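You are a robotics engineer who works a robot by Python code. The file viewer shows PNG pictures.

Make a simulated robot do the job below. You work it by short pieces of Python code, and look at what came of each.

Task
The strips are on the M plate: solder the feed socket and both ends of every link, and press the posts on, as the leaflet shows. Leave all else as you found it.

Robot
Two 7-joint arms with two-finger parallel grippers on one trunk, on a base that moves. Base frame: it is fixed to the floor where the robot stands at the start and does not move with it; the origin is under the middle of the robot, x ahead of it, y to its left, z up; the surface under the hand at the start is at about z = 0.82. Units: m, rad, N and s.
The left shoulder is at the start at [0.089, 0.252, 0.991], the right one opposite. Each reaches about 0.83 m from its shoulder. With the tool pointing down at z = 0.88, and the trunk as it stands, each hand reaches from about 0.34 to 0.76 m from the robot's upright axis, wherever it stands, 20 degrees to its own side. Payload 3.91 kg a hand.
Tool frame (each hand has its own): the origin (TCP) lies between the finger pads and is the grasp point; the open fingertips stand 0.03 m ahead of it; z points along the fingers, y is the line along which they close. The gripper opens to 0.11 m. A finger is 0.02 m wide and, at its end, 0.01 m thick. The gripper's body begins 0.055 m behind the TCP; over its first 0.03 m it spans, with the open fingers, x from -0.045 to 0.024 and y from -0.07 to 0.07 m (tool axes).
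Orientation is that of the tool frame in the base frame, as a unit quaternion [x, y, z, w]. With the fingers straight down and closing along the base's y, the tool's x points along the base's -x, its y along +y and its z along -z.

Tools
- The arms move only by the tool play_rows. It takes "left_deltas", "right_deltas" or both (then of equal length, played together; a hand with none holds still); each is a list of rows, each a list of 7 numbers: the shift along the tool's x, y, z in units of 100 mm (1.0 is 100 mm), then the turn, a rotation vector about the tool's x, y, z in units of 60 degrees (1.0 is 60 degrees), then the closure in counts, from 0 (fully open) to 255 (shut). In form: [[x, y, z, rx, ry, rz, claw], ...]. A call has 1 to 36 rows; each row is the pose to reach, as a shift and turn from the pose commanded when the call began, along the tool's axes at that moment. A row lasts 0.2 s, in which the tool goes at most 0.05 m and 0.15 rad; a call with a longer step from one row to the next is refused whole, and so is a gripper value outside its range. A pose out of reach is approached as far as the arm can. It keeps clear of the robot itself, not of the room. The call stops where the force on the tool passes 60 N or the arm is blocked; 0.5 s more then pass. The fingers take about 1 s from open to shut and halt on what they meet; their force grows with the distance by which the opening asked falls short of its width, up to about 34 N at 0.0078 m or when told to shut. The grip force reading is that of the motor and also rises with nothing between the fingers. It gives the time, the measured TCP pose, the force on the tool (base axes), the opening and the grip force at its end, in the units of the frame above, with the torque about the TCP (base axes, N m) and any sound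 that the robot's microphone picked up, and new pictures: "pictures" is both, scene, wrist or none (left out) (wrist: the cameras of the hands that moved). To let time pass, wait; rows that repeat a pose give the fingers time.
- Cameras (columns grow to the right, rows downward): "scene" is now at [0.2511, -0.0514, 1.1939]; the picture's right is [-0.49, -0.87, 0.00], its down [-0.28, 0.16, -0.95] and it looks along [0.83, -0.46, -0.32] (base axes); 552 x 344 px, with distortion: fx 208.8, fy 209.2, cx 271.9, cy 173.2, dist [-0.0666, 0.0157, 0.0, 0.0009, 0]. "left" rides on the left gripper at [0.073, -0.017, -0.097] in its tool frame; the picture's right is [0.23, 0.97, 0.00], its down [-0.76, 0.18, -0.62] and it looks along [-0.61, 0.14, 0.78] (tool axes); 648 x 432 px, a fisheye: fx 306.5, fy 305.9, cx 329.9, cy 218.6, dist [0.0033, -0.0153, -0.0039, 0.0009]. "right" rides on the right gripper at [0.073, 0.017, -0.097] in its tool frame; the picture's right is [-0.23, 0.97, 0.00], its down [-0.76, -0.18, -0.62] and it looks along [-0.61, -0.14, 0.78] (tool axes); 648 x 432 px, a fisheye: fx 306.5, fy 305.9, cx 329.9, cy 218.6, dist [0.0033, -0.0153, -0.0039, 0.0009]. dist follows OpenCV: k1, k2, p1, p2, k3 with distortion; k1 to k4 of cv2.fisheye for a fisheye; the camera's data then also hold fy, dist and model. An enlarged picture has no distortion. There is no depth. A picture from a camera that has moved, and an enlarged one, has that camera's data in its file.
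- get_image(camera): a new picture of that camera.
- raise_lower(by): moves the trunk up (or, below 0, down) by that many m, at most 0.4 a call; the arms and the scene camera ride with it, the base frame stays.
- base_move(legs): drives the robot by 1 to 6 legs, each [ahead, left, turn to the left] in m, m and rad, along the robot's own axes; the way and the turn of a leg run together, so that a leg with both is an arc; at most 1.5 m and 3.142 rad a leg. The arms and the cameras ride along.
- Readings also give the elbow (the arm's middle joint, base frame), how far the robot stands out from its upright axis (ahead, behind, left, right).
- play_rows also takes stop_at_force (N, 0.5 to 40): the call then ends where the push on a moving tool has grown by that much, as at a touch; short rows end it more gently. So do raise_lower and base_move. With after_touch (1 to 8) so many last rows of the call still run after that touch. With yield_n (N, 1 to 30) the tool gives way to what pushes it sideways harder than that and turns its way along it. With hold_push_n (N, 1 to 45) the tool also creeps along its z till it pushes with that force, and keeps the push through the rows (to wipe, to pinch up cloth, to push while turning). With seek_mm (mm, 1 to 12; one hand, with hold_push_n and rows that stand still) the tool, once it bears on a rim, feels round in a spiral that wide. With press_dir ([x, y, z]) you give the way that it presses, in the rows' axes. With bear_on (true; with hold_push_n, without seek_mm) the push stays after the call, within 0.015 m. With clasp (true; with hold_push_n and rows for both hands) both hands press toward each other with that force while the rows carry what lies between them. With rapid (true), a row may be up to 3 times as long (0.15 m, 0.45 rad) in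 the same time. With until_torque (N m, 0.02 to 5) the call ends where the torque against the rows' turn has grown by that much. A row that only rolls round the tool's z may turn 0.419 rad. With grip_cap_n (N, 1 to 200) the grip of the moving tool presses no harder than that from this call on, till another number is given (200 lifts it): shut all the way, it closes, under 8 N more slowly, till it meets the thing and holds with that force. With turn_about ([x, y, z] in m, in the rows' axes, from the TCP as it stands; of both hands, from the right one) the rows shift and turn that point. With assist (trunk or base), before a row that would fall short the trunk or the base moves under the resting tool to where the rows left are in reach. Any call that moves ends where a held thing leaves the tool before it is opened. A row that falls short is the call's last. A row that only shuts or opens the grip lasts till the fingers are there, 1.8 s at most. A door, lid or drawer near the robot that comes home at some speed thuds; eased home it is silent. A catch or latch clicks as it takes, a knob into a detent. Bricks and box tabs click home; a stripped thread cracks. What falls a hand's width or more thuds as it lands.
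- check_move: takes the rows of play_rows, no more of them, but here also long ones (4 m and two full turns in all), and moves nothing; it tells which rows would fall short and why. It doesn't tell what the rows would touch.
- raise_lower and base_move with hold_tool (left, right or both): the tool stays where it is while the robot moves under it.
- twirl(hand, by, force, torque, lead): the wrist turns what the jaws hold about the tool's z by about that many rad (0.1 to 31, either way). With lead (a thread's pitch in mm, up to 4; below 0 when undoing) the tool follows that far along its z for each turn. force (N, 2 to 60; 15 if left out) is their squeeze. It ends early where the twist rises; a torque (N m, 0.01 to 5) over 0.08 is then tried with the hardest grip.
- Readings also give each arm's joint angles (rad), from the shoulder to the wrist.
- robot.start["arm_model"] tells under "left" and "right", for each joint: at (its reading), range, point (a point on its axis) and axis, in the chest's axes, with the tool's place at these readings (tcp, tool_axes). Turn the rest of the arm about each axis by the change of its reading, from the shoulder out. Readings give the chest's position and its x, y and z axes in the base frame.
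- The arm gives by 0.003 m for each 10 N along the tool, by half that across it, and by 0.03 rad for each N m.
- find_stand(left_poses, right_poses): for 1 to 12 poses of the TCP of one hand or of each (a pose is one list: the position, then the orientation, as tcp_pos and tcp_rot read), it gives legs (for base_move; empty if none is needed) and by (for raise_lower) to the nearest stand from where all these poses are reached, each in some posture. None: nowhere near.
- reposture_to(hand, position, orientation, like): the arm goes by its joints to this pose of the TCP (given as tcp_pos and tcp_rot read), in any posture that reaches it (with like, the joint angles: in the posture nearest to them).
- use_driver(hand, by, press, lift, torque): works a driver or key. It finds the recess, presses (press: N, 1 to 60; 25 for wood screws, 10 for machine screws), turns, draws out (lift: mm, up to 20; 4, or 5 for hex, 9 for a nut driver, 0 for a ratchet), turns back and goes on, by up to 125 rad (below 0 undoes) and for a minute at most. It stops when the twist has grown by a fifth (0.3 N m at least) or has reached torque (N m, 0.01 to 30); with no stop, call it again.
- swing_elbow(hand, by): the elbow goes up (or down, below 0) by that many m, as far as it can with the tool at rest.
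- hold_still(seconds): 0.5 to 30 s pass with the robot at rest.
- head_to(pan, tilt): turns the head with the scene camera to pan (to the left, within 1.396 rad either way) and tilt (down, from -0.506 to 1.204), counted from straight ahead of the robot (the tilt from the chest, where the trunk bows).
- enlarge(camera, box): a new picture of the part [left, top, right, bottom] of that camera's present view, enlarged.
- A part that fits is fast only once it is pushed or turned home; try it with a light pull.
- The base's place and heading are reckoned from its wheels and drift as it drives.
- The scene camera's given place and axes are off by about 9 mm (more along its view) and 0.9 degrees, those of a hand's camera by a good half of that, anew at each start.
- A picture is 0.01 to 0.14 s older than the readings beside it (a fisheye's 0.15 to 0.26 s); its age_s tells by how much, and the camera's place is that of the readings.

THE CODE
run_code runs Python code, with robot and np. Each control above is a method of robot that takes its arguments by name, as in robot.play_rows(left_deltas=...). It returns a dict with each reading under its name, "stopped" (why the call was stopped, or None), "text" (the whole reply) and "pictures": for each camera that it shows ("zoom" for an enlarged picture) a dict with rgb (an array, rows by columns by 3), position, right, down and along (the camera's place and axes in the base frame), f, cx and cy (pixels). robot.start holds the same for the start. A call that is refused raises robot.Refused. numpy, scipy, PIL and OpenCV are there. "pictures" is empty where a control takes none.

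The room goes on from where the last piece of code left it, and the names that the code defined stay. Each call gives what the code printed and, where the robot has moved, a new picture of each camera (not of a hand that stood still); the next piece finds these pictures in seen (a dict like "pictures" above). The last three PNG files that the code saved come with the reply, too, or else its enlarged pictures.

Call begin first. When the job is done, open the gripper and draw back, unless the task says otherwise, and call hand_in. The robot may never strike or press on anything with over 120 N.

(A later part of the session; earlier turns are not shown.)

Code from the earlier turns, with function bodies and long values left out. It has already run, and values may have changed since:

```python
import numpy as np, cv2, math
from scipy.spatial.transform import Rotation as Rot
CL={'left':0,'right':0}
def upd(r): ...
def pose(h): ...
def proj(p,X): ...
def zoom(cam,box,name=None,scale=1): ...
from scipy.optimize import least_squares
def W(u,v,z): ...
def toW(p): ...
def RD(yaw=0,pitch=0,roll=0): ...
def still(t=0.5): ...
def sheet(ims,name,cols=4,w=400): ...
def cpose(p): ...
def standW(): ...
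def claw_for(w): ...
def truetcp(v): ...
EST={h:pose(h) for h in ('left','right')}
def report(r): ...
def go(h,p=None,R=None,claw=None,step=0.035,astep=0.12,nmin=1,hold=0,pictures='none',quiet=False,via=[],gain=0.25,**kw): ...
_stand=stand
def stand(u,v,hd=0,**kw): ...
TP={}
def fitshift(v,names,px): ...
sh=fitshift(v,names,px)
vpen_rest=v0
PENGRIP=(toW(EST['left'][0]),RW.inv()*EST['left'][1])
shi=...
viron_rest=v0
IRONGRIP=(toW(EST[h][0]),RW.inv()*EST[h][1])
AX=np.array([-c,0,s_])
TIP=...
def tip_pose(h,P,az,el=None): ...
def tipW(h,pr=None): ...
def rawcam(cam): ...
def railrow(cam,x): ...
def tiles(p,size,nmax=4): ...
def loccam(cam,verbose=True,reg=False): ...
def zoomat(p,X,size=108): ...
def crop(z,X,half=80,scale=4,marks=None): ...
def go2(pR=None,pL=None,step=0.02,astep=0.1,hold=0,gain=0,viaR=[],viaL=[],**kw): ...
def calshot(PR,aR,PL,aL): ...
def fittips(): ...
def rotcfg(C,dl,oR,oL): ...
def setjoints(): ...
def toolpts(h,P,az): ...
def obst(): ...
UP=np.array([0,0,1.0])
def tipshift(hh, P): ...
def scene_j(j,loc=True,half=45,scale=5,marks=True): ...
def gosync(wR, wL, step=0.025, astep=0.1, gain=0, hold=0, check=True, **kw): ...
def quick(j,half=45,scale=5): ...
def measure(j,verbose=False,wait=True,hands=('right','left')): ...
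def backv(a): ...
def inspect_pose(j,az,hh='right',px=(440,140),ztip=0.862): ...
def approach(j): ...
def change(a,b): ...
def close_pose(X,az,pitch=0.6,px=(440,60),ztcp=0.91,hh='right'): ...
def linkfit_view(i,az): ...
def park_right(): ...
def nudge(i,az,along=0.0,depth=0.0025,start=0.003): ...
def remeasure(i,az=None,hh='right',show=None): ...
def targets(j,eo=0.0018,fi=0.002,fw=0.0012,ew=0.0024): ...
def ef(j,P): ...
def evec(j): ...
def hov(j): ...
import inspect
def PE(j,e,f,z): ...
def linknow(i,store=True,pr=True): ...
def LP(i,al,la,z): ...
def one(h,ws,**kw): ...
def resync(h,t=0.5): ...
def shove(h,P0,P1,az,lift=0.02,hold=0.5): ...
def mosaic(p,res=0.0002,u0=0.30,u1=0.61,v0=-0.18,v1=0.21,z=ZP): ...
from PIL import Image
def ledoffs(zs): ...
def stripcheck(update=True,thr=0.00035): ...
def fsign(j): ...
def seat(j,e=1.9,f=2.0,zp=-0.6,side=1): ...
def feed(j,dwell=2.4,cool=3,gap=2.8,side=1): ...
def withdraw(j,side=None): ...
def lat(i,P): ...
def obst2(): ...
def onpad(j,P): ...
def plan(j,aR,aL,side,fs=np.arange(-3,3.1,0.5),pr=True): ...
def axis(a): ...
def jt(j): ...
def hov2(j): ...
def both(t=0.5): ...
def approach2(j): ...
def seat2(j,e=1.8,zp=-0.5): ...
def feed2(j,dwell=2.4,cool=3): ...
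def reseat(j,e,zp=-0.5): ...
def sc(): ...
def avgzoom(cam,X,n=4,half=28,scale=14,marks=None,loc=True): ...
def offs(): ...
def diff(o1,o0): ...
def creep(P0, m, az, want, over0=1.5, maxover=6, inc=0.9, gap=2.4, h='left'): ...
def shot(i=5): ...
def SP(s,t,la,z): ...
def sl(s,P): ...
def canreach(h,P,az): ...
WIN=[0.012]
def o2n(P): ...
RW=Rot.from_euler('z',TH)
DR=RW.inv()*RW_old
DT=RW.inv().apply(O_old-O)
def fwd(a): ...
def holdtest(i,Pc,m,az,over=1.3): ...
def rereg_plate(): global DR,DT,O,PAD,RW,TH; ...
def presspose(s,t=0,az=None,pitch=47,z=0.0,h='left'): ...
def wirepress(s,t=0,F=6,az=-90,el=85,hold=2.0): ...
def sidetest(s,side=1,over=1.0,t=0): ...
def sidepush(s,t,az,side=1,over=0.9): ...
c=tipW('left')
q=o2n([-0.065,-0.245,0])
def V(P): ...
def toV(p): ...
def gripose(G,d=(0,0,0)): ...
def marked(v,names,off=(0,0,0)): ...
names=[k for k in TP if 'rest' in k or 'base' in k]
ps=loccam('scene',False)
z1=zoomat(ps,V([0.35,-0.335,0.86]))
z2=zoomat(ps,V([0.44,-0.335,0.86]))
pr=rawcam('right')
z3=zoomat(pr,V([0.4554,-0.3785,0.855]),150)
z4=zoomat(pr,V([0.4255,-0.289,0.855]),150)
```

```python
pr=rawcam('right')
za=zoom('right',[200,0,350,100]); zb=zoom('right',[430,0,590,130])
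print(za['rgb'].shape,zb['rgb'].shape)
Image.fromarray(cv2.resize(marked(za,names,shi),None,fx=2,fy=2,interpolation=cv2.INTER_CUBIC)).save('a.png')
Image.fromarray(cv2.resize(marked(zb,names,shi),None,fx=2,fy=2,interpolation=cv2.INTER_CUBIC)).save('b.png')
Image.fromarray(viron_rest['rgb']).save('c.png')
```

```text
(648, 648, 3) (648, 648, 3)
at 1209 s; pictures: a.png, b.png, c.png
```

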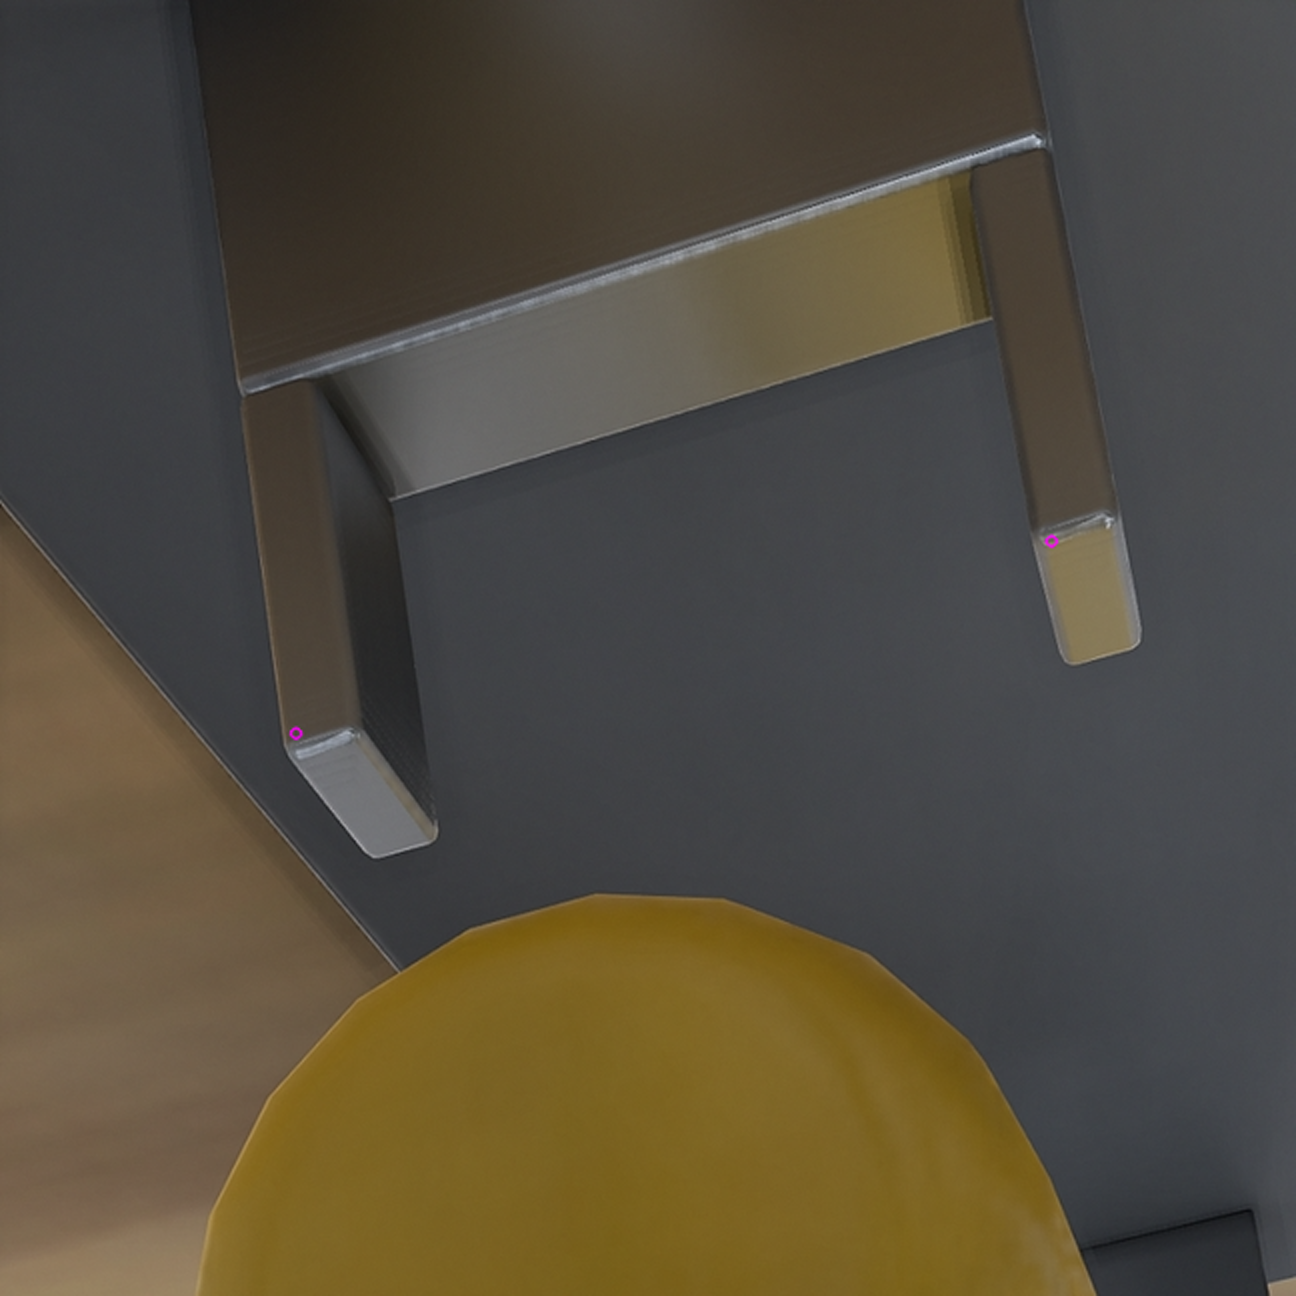

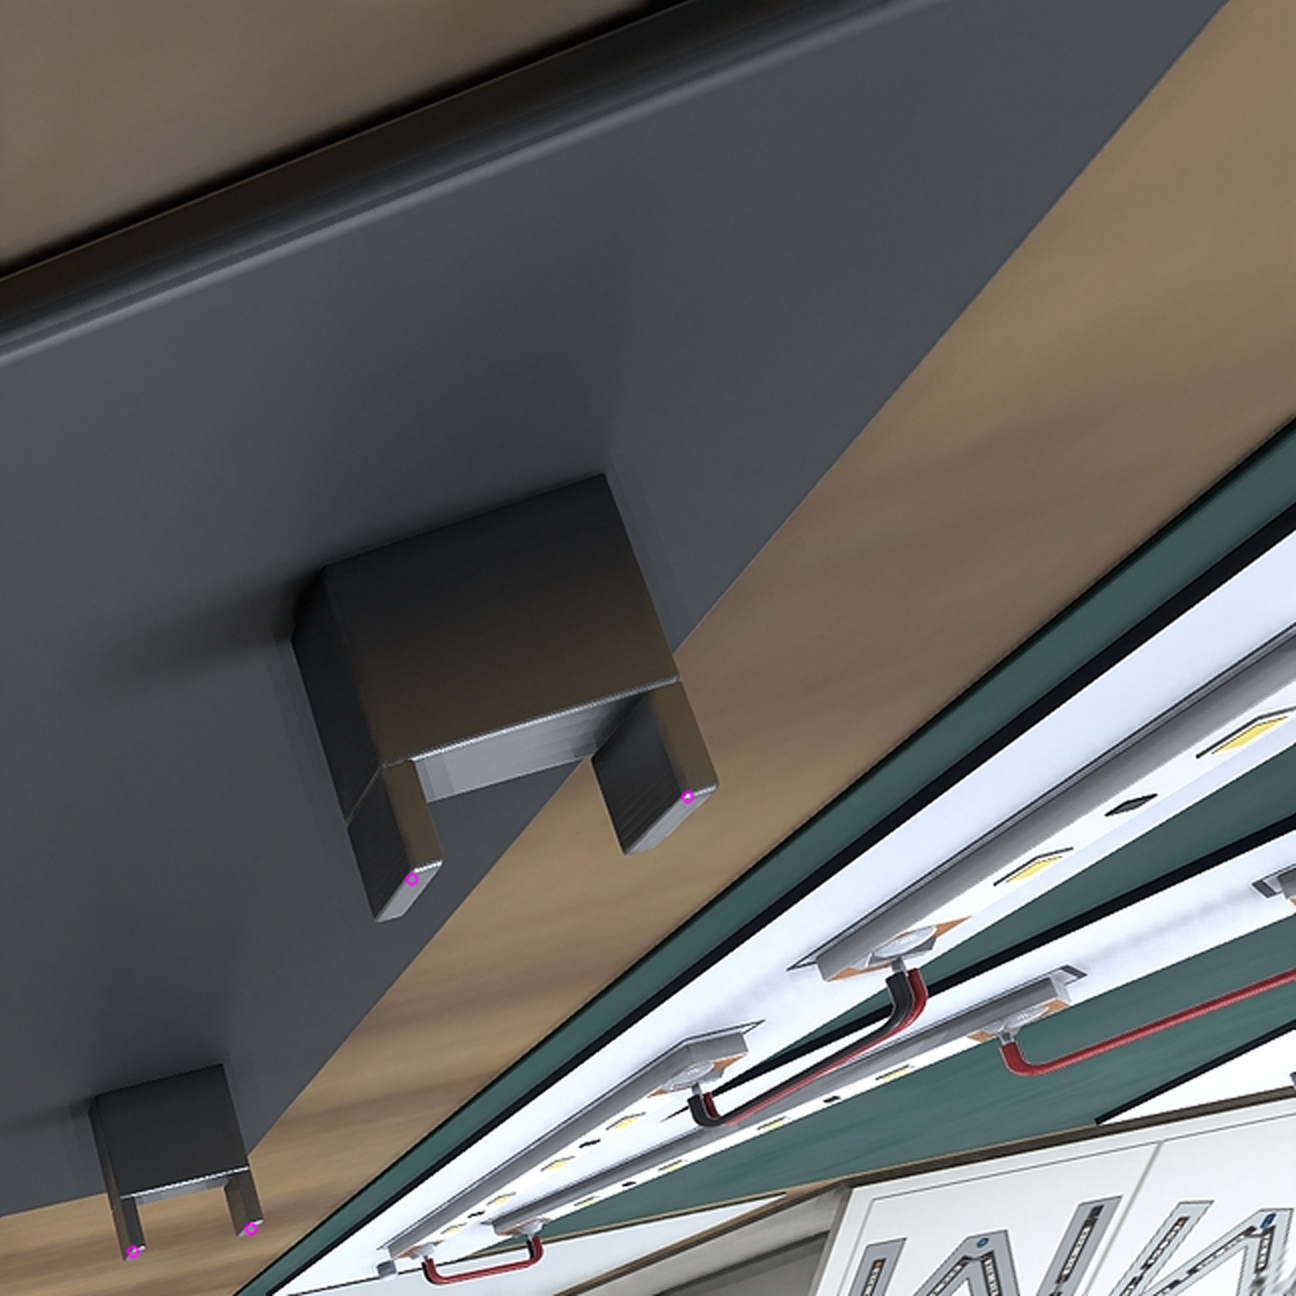

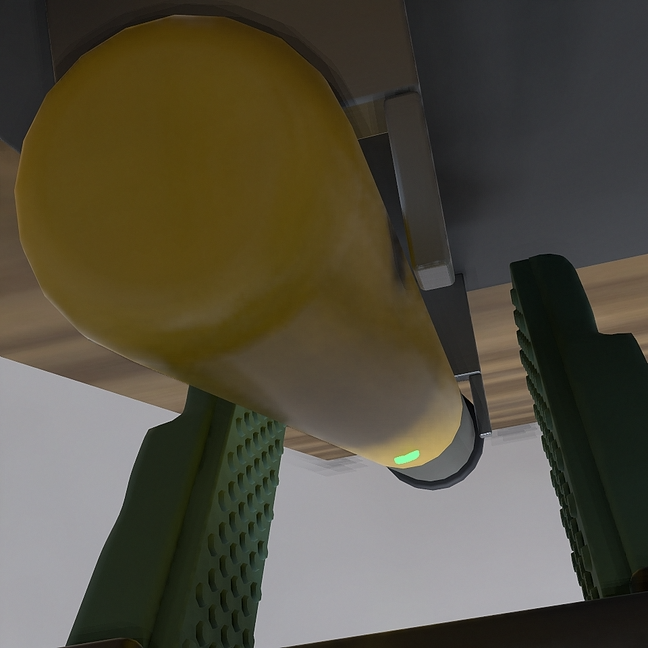

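```python
def fitrest(obs):
    def f(x):
        Rz=Rot.from_euler('z',x[3]); c=np.array([0.39,-0.33,0.86])
        return np.r_[np.concatenate([(proj(v,V(c+Rz.apply(TP[k]-c)+x[:3]))[0]-np.array(px))*np.linalg.norm(V(TP[k])-cpose(v)[0])/v['f']*1e3 for v,k,px in obs]),x[3]/0.01]
    s=least_squares(f,np.zeros(4),x_scale=[1e-3]*3+[1e-2]); print((s.x*1e3).round(1),s.fun.round(1)); x=s.x
    c=np.array([0.39,-0.33,0.86]); return {k:c+Rot.from_euler('z',x[3]).apply(TP[k]-c)+x[:3] for k in TP}
obs=[(za,'i rest rear R',(181.5,398)),(za,'i rest rear L',(544,295)),(zb,'p rest rear R',(205,446)),(zb,'p rest rear L',(336,410)),(zb,'p rest front R',(67,627.5)),(zb,'p rest front L',(126.5,614.5))]
T2=fitrest(obs)
def axis_at(h,pR,u):
    p,R=pR; t=toV(p+R.apply(TIP[h])); d=(RW*DR).inv().apply(R.apply(AX)); return t+d*(u-t[0])/d[0]
def forks(T,k): return [(T[k+' rest '+e+' L']+T[k+' rest '+e+' R'])/2 for e in ('rear','front')]
pR=truetcp(pr); print('tcp',toV(pR[0]),'grip',IRONGRIP[0],'tip',toV(pR[0]+pR[1].apply(TIP['right'])),'tip was',T2['iron tip'])
for F_ in forks(T2,'i'): print(F_,((axis_at('right',pR,F_[0])-F_)*1e3).round(1))
print('old:',[((axis_at('right',gripose(IRONGRIP),(F_+shi)[0])-F_-shi)*1e3).round(1) for F_ in forks(TP,'i')])
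```

```text
[ 5.7  2.1 -0.5  4.1] [-0.  -0.8  0.2  0.  -0.6  0.8  0.3 -0.4  0.4 -0.2 -0.2  0.6  0.4]
tcp [ 0.3975 -0.3755  0.904 ] grip [ 0.3968 -0.3772  0.8681] tip [ 0.5469 -0.3746  0.896 ] tip was [ 0.5515 -0.3758  0.8595]
[ 0.3418 -0.3764  0.862 ] [ 0.   0.6 34.5]
[ 0.4613 -0.3761  0.8622] [ 0.  1. 34.]
old: [array([-0. ,  0.3, -1.7]), array([-0. ,  0.5, -1.9])]
at 1209 s; pictures: none, as the robot has not moved
```

```python
EST['right']=pR; RV=RW*DR
tg=(pR[0]+RV.apply([0.0017,-0.0006,-0.0361]),RV*IRONGRIP[1])
go('right',tg[0]+UP*0.012,tg[1],step=0.012,gain=0,quiet=True); r0=still(2)
print(toV(pose('right')[0]),r0['right_ft_force'])
r=go('right',tg[0],tg[1],step=0.002,gain=0,quiet=True,stop_at_force=4); r=still(2)
print(toV(pose('right')[0]),np.array(r['right_ft_force'])-r0['right_ft_force'],np.array(r['right_ft_torque'])-r0['right_ft_torque'])
z=zoom('right',[200,50,420,270]); sheet([z['rgb'],viron_rest['rgb']],'a.png',2,648)
```

```text
[ 0.3992 -0.3771  0.8804] [-0.4, 0.0, -1.7]
[ 0.3986 -0.3783  0.8688] [ 1.8 -0.7  3.5] [ 0.02  0.19 -0.03]
at 1215 s; pictures: scene, right, a.png
```

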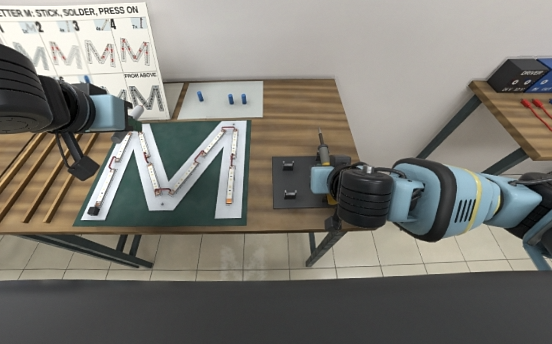

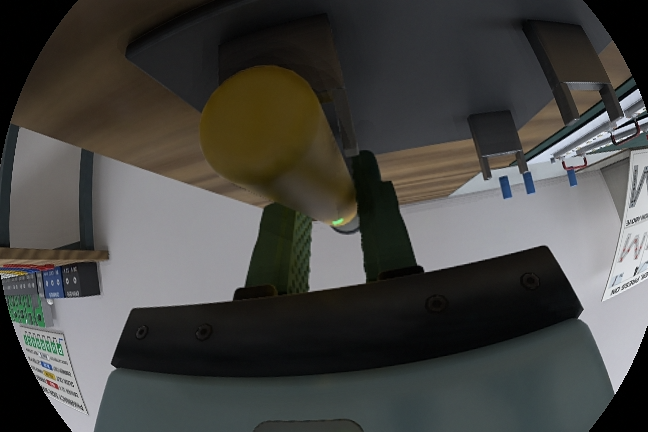

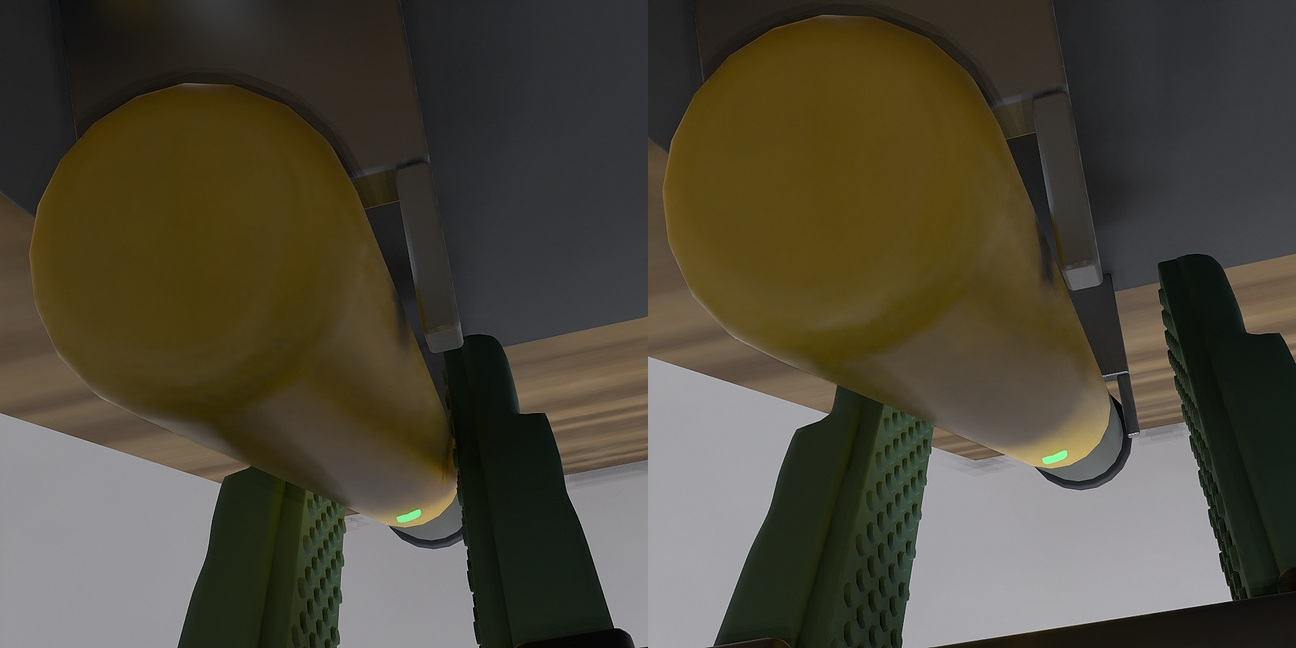

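```python
go('right',claw=claw_for(0.042),nmin=3,hold=3,gain=0,quiet=True) if False else None
r=robot.play_rows(right_deltas=[[0,0,0,0,0,0,claw_for(0.042)]]*5,pictures='none'); upd(r); CL['right']=claw_for(0.042); report(r); print(r['right_opening'])
still(); z=zoom('right',[200,50,420,270])
p,R=EST['right']; go('right',p+UP*0.07,R,step=0.015,quiet=True)
go('right',V([0.42,-0.55,1.05]),R,quiet=True); still()
ps=loccam('scene',False); z1=zoomat(ps,V([0.36,-0.34,0.86])); z2=zoomat(ps,V([0.48,-0.34,0.86]))
sheet([z['rgb'],z1['rgb'],z2['rgb']],'a.png',3,600)
```

```text
0.0415
at 1221 s; pictures: scene, right, a.png
```

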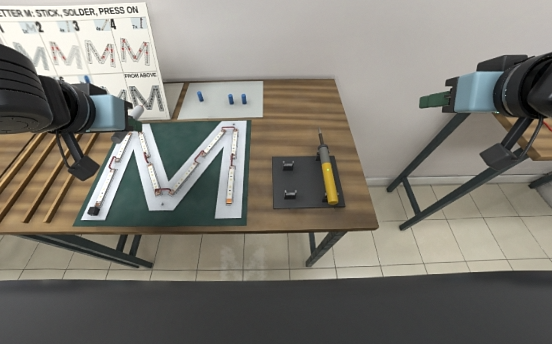

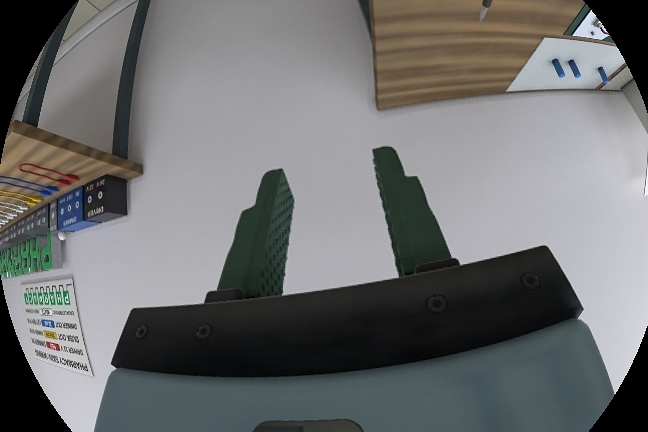

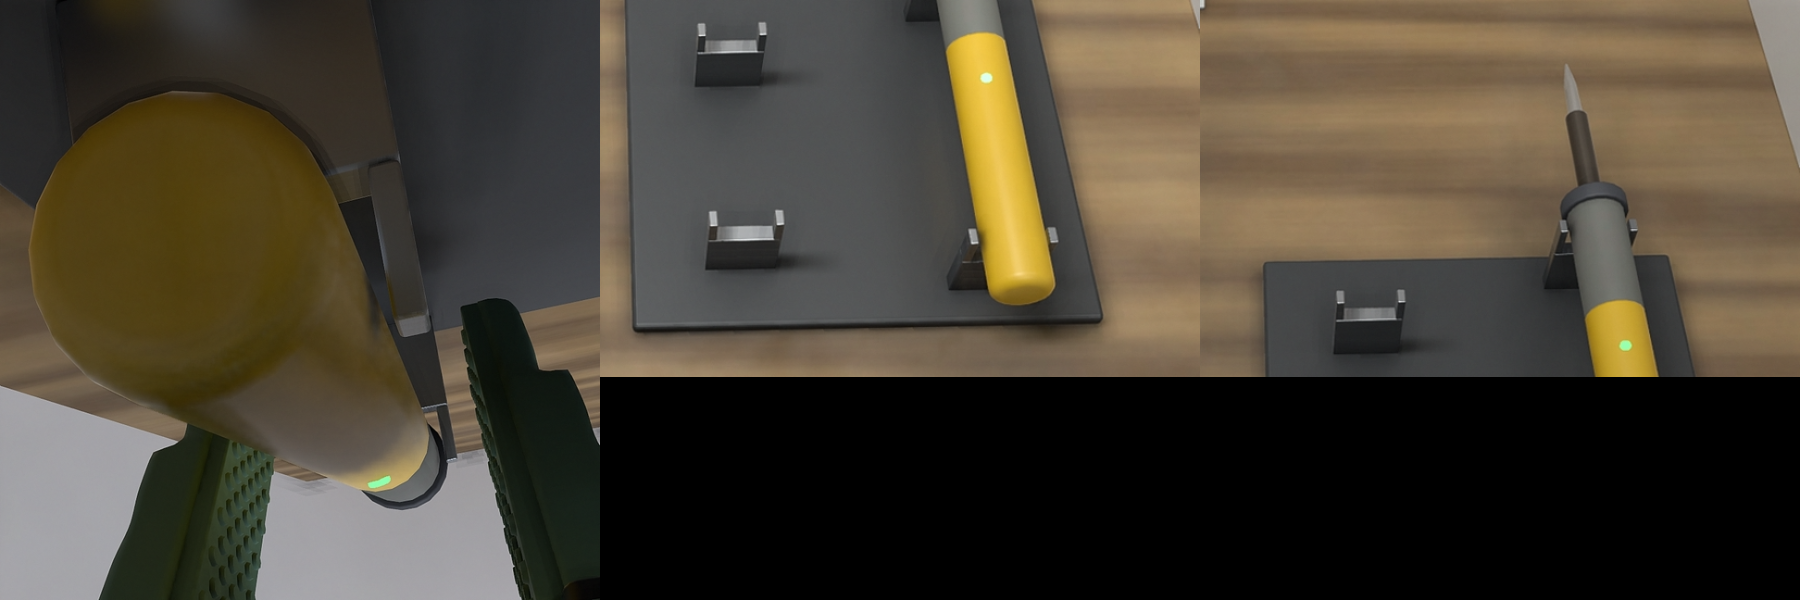

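```python
pg=gripose(PENGRIP,(0.0025,0.0005,0.035))
go('left',*pg,via=[(V([0.40,-0.15,0.98]),pg[1]),(pg[0]+UP*0.04,pg[1])],quiet=True); still()
pl=rawcam('left')
za=zoom('left',[300,0,450,130]); zb=zoom('left',[60,0,260,160])
def marked2(v,T):
    im=v['rgb'].copy()
    for k in names:
        q=proj(v,V(T[k]))[0]
        if np.abs(q).max()<2000: cv2.circle(im,(int(q[0]*16),int(q[1]*16)),40,(255,0,255),1,cv2.LINE_AA,4)
    return im
Image.fromarray(cv2.resize(marked2(za,T2),None,fx=2,fy=2,interpolation=cv2.INTER_CUBIC)).save('a.png')
Image.fromarray(cv2.resize(marked2(zb,T2),None,fx=2,fy=2,interpolation=cv2.INTER_CUBIC)).save('b.png')
Image.fromarray(vpen_rest['rgb']).save('c.png')
```

```text
at 1225 s; pictures: scene, left, a.png, b.png, c.png
```

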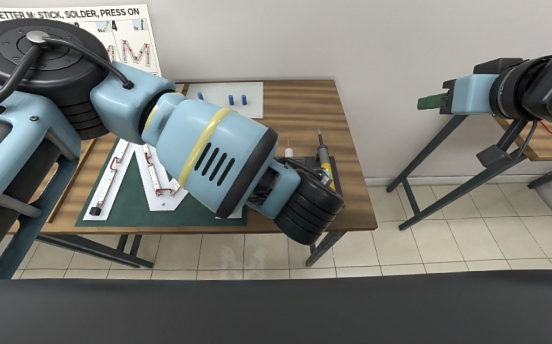

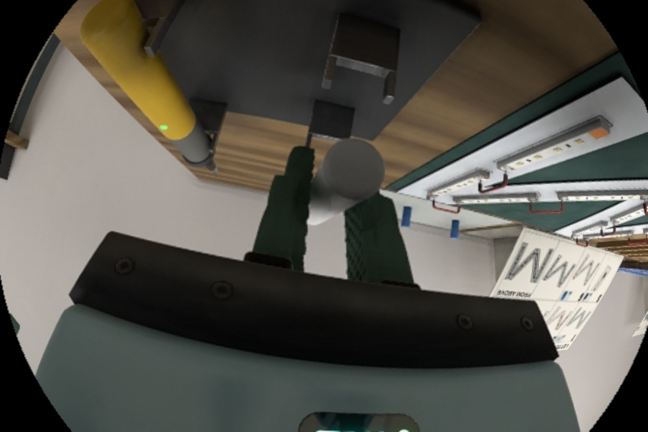

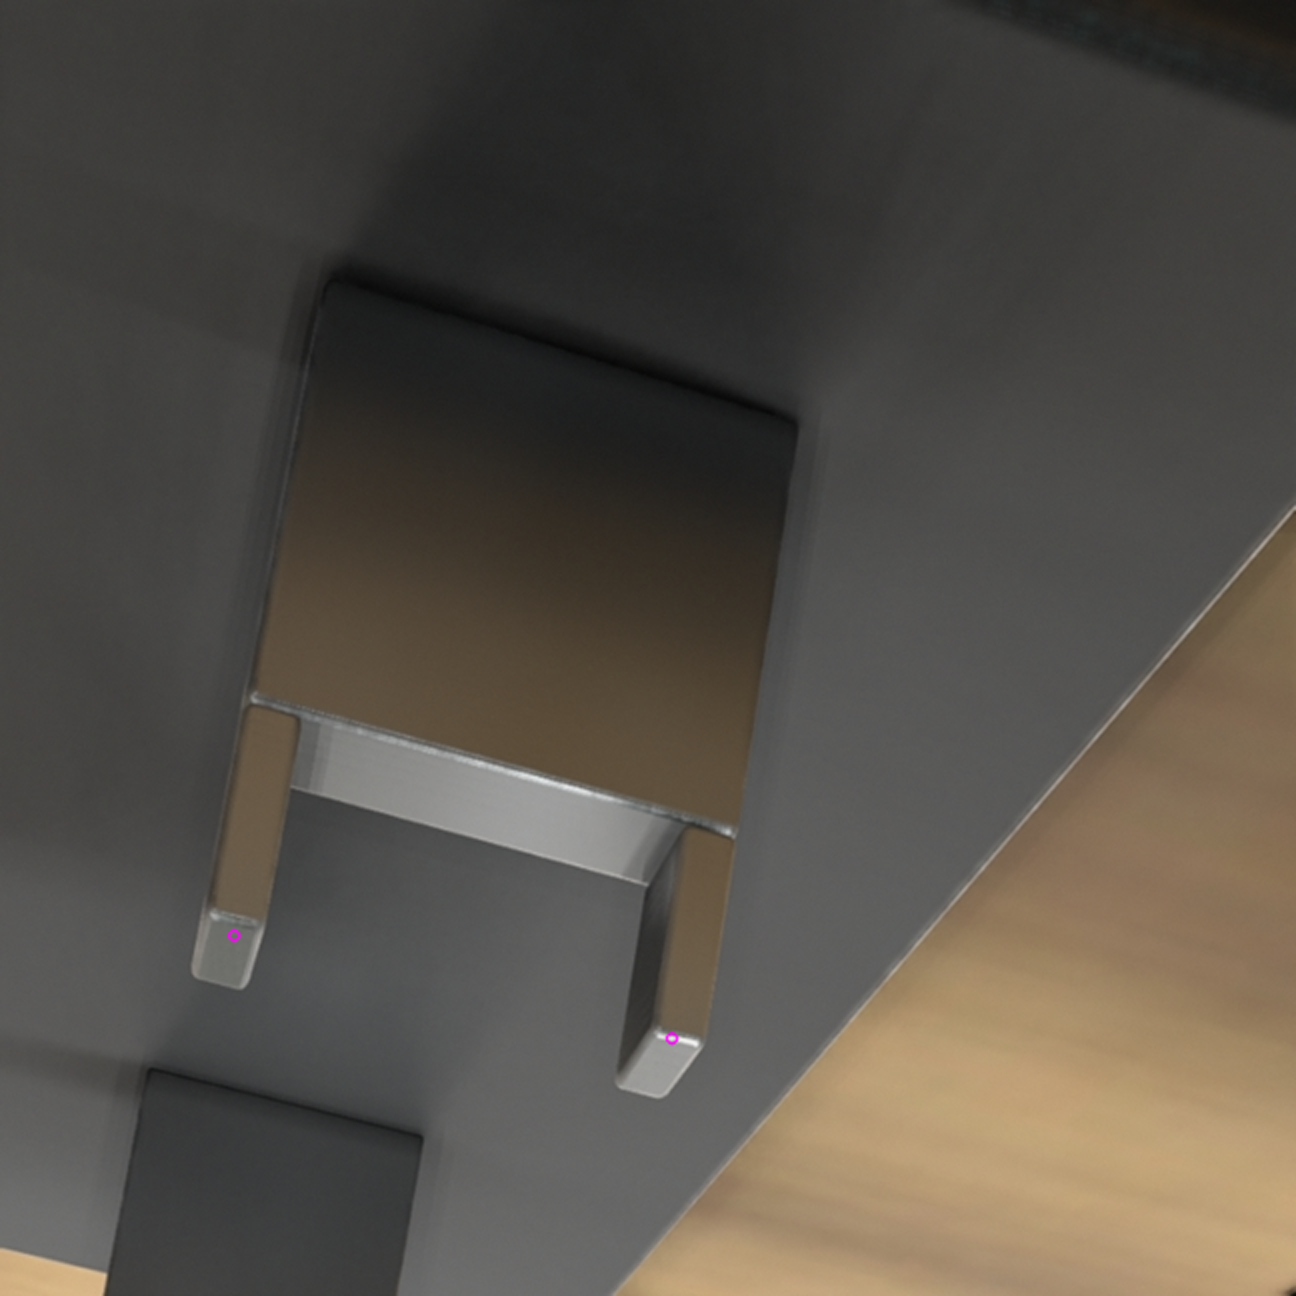

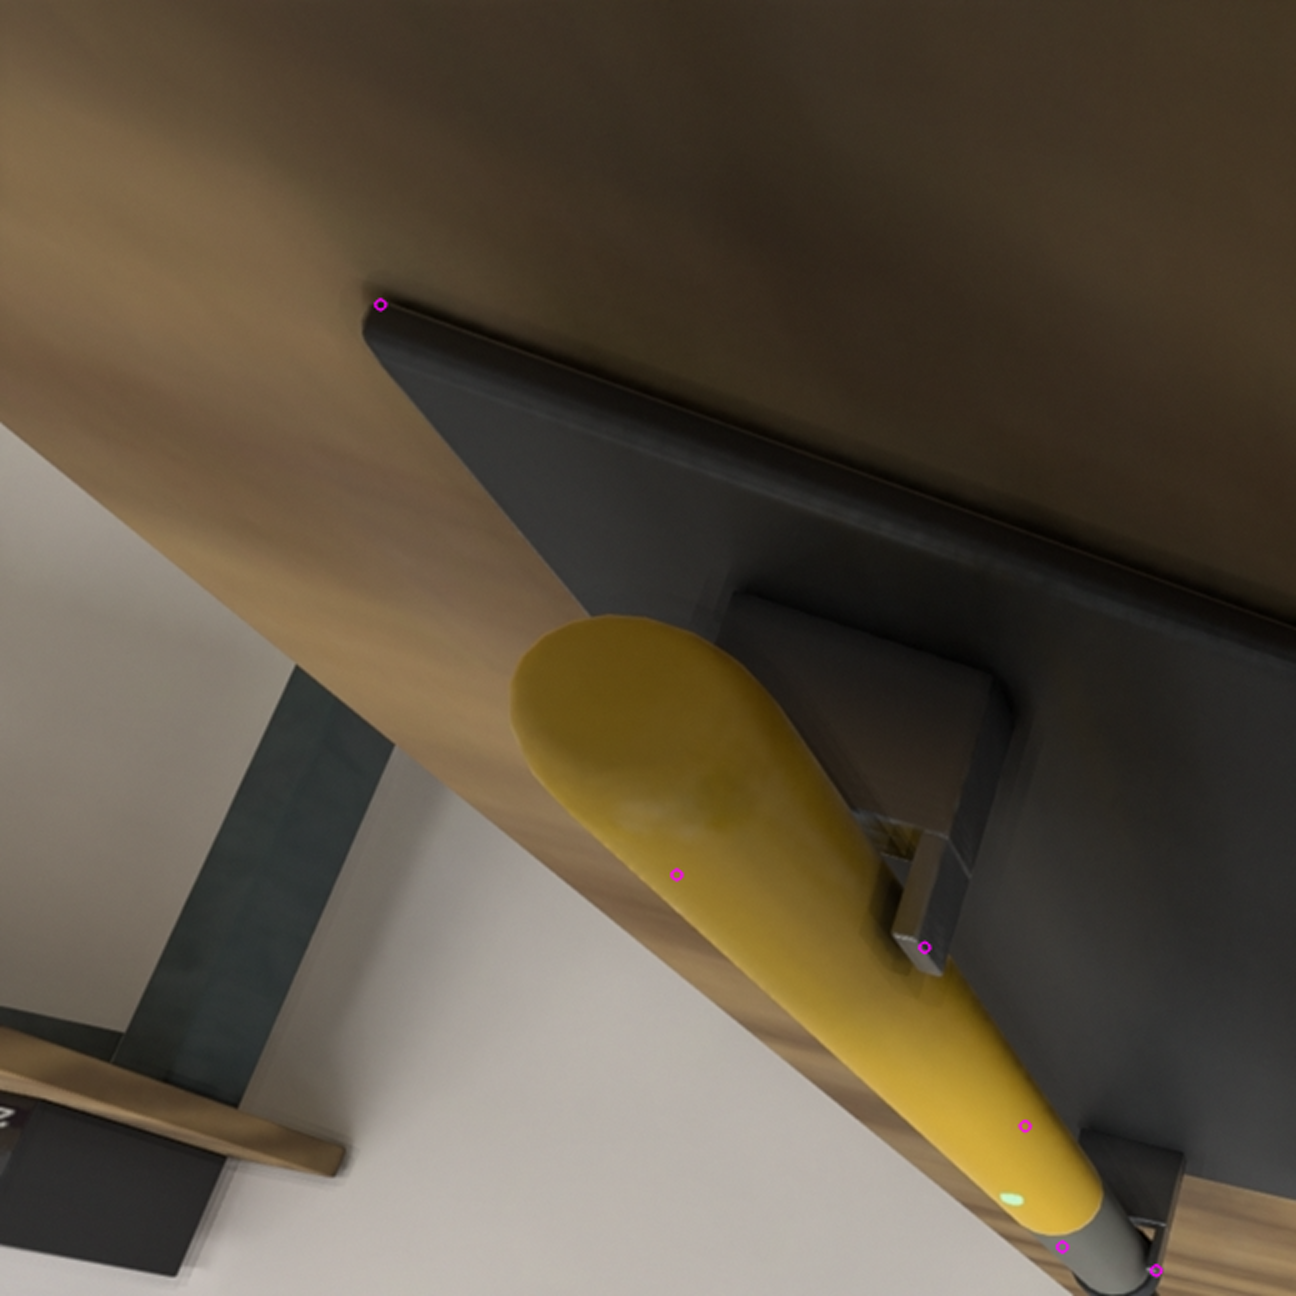

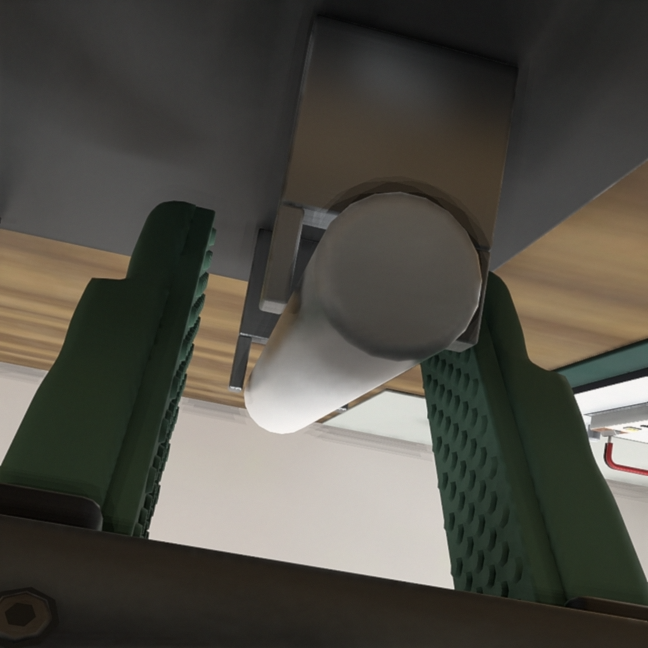

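```python
T3=fitrest([(za,'p rest rear R',(114,476)),(za,'p rest rear L',(330,533)),(zb,'i rest rear L',(459,477)),(zb,'i rest front L',(577,636))])
pL=truetcp(pl); print('tcp',toV(pL[0]),'grip',PENGRIP[0])
dd=[axis_at('left',pL,F_[0])-F_ for F_ in forks(T3,'p')]; old=[axis_at('left',gripose(PENGRIP),(F_+sh)[0])-F_-sh for F_ in forks(TP,'p')]
print((np.array(dd)*1e3).round(1),(np.array(old)*1e3).round(1))
du=(PENGRIP[0][0]-(forks(TP,'p')[0]+sh)[0])-(toV(pL[0])[0]-forks(T3,'p')[0][0])
mv=np.array([du,np.mean(old,0)[1]-np.mean(dd,0)[1],np.mean(old,0)[2]-np.mean(dd,0)[2]]); print(mv)
assert np.abs(mv[:2]).max()<0.004 and -0.04<mv[2]<-0.03
EST['left']=pL; tg=(pL[0]+RV.apply(mv),RV*PENGRIP[1])
go('left',tg[0]+UP*0.012,tg[1],step=0.012,gain=0,quiet=True); r0=still(2)
r=go('left',tg[0]+UP*0.0003,tg[1],step=0.002,gain=0,quiet=True,stop_at_force=4); r=still(2)
print(toV(pose('left')[0]),np.array(r['left_ft_force'])-r0['left_ft_force'],np.array(r['left_ft_torque'])-r0['left_ft_torque'])
z=zoom('left',[220,80,430,290]); sheet([z['rgb'],vpen_rest['rgb']],'a.png',2,648)
```

```text
[5.7 1.8 0.7 2. ] [-0.1  0.2  0.2 -0.4  0.2 -0.  -0.4  0.3  0.2]
tcp [ 0.3727 -0.2865  0.9026] grip [ 0.3718 -0.287   0.8657]
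[[ 0.  -0.1 32.5]
 [ 0.  -0.2 32.4]] [[-0.  -0.7 -2.6]
 [-0.  -0.7 -2.8]]
[ 0.0024 -0.0005 -0.0352]
[ 0.3764 -0.2874  0.8666] [-0.1 -0.9 -0.1] [-0.02  0.    0.  ]
at 1231 s; pictures: scene, left, a.png
```

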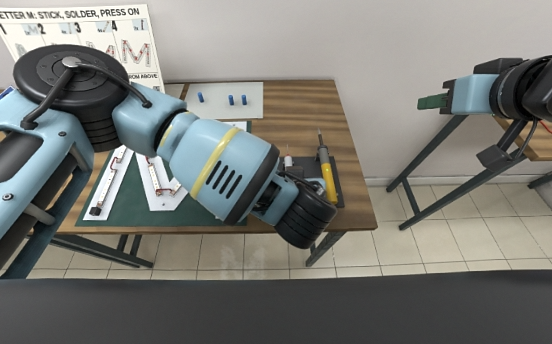

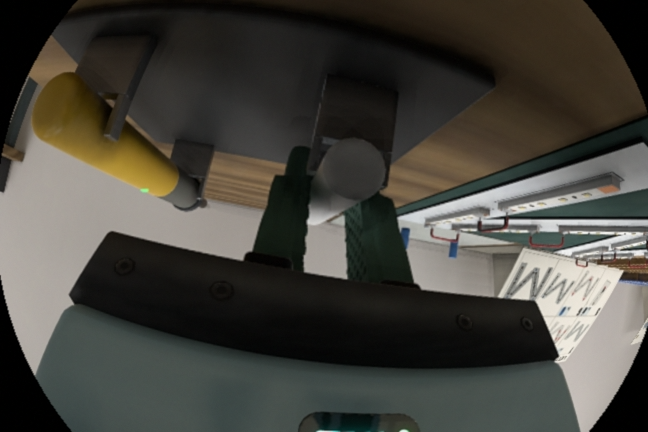

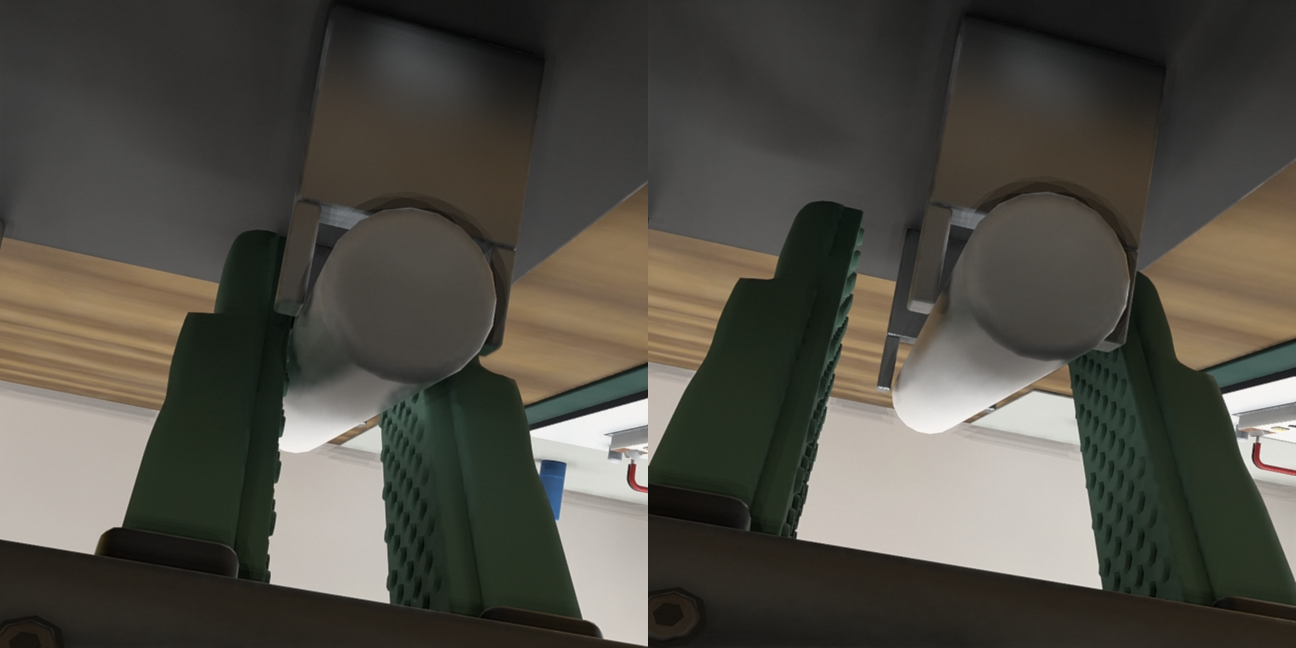

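```python
p,R=EST['left']; go('left',p-UP*0.0012,R,step=0.002,gain=0,quiet=True); r=still(1.5); print(np.array(r['left_ft_force'])-r0['left_ft_force'])
r=robot.play_rows(left_deltas=[[0,0,0,0,0,0,claw_for(0.04)]]*5,pictures='none'); upd(r); CL['left']=claw_for(0.04); report(r); print(r['left_opening'])
still(); z=zoom('left',[220,80,430,290])
p,R=EST['left']; go('left',p+UP*0.07,R,step=0.015,quiet=True)
go('left',V([0.43,0.03,1.0]),RD(0,np.radians(25)),quiet=True); still()
ps=loccam('scene',False); z1=zoomat(ps,V([0.36,-0.34,0.86])); z2=zoomat(ps,V([0.48,-0.34,0.86]))
sheet([z['rgb'],z1['rgb'],z2['rgb']],'a.png',3,600)
```

```text
[-0.2 -0.5  0.4]
0.0398
at 1239 s; pictures: scene, left, a.png
```

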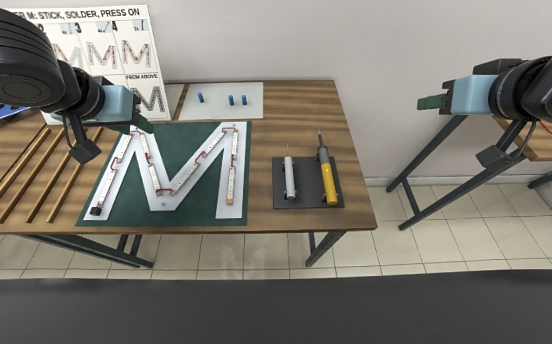

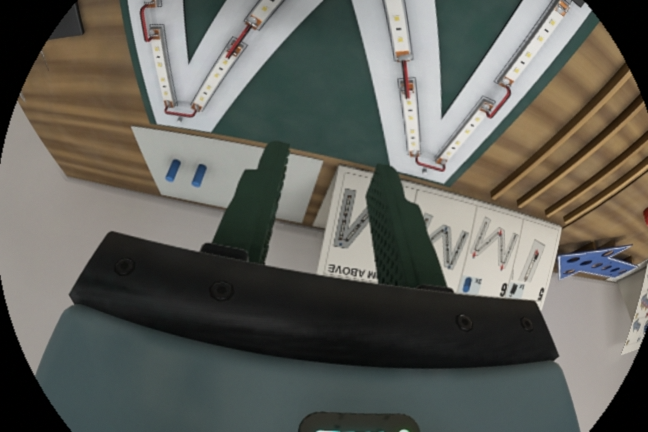

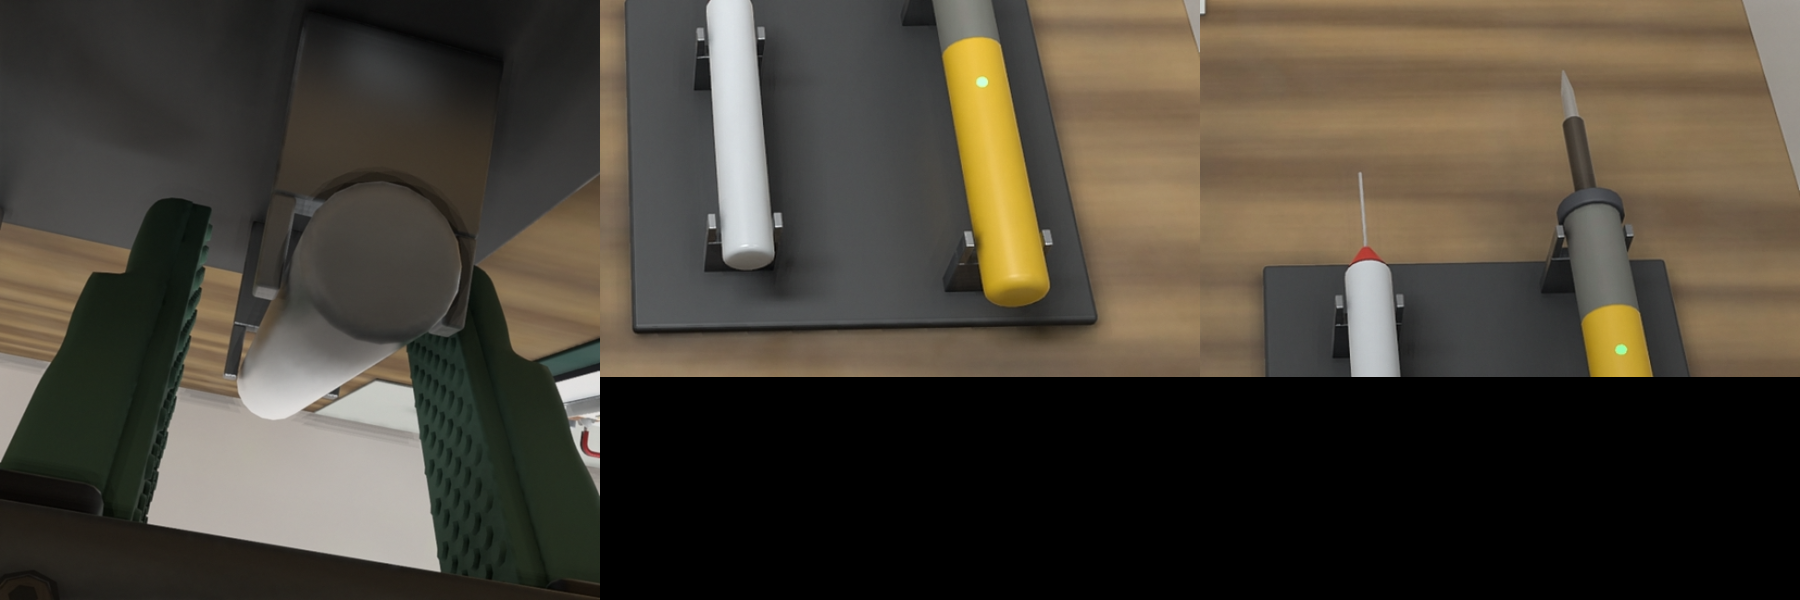

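```python
s=standW()
go('left',W(s[0]+0.42,s[1]+0.40,1.10),RD(0,0.3),quiet=True)
go('right',W(s[0]+0.47,s[1]-0.16,1.08),RD(0,0),claw=255,quiet=True)
print(toW(pose('left')[0]),toW(pose('right')[0]))
stand(0.01,0.12,0.0)
r=robot.raise_lower(by=-0.1); upd(r); print(r['stopped'])
for hh in EST: EST[hh]=pose(hh)
still(); print(toW(pose('left')[0]),toW(pose('right')[0]))
WIN[0]=0.011; p=loccam('right',True,reg=True); WIN[0]=0.007; p=loccam('right',True); p=loccam('scene',True); print(standW())
```

```text
[0.3547 0.1634 1.0999] [ 0.4051 -0.3967  1.0813]
stand [ 0.0098  0.1156 -0.0121] None
None
[0.4306 0.5203 1.0001] [ 0.48   -0.0416  0.9812]
reg n 26 moved mm [4.6 0.7 0. ] turn -0.0016 rms 0.23
reg n 26 moved mm [-0.  0.  0.] turn -0.0001 rms 0.22
   loc n 26 shift mm [ 0.13 -0.33 -0.74] rot mrad [ 1.9 -0.   0.2] res 0.23
   loc n 41 shift mm [ 0.02 -0.25 -0.74] rot mrad [ 1.7 -0.5  0.2] res 0.26
   loc n 37 shift mm [ 0.45 -1.43  0.18] rot mrad [ 0.3 -1.6  0.7] res 0.23
[ 0.0054  0.1132 -0.0105]
at 1249 s; pictures: scene, right, left, 6339_zoom.png, 6340_zoom.png, 6341_zoom.png
```

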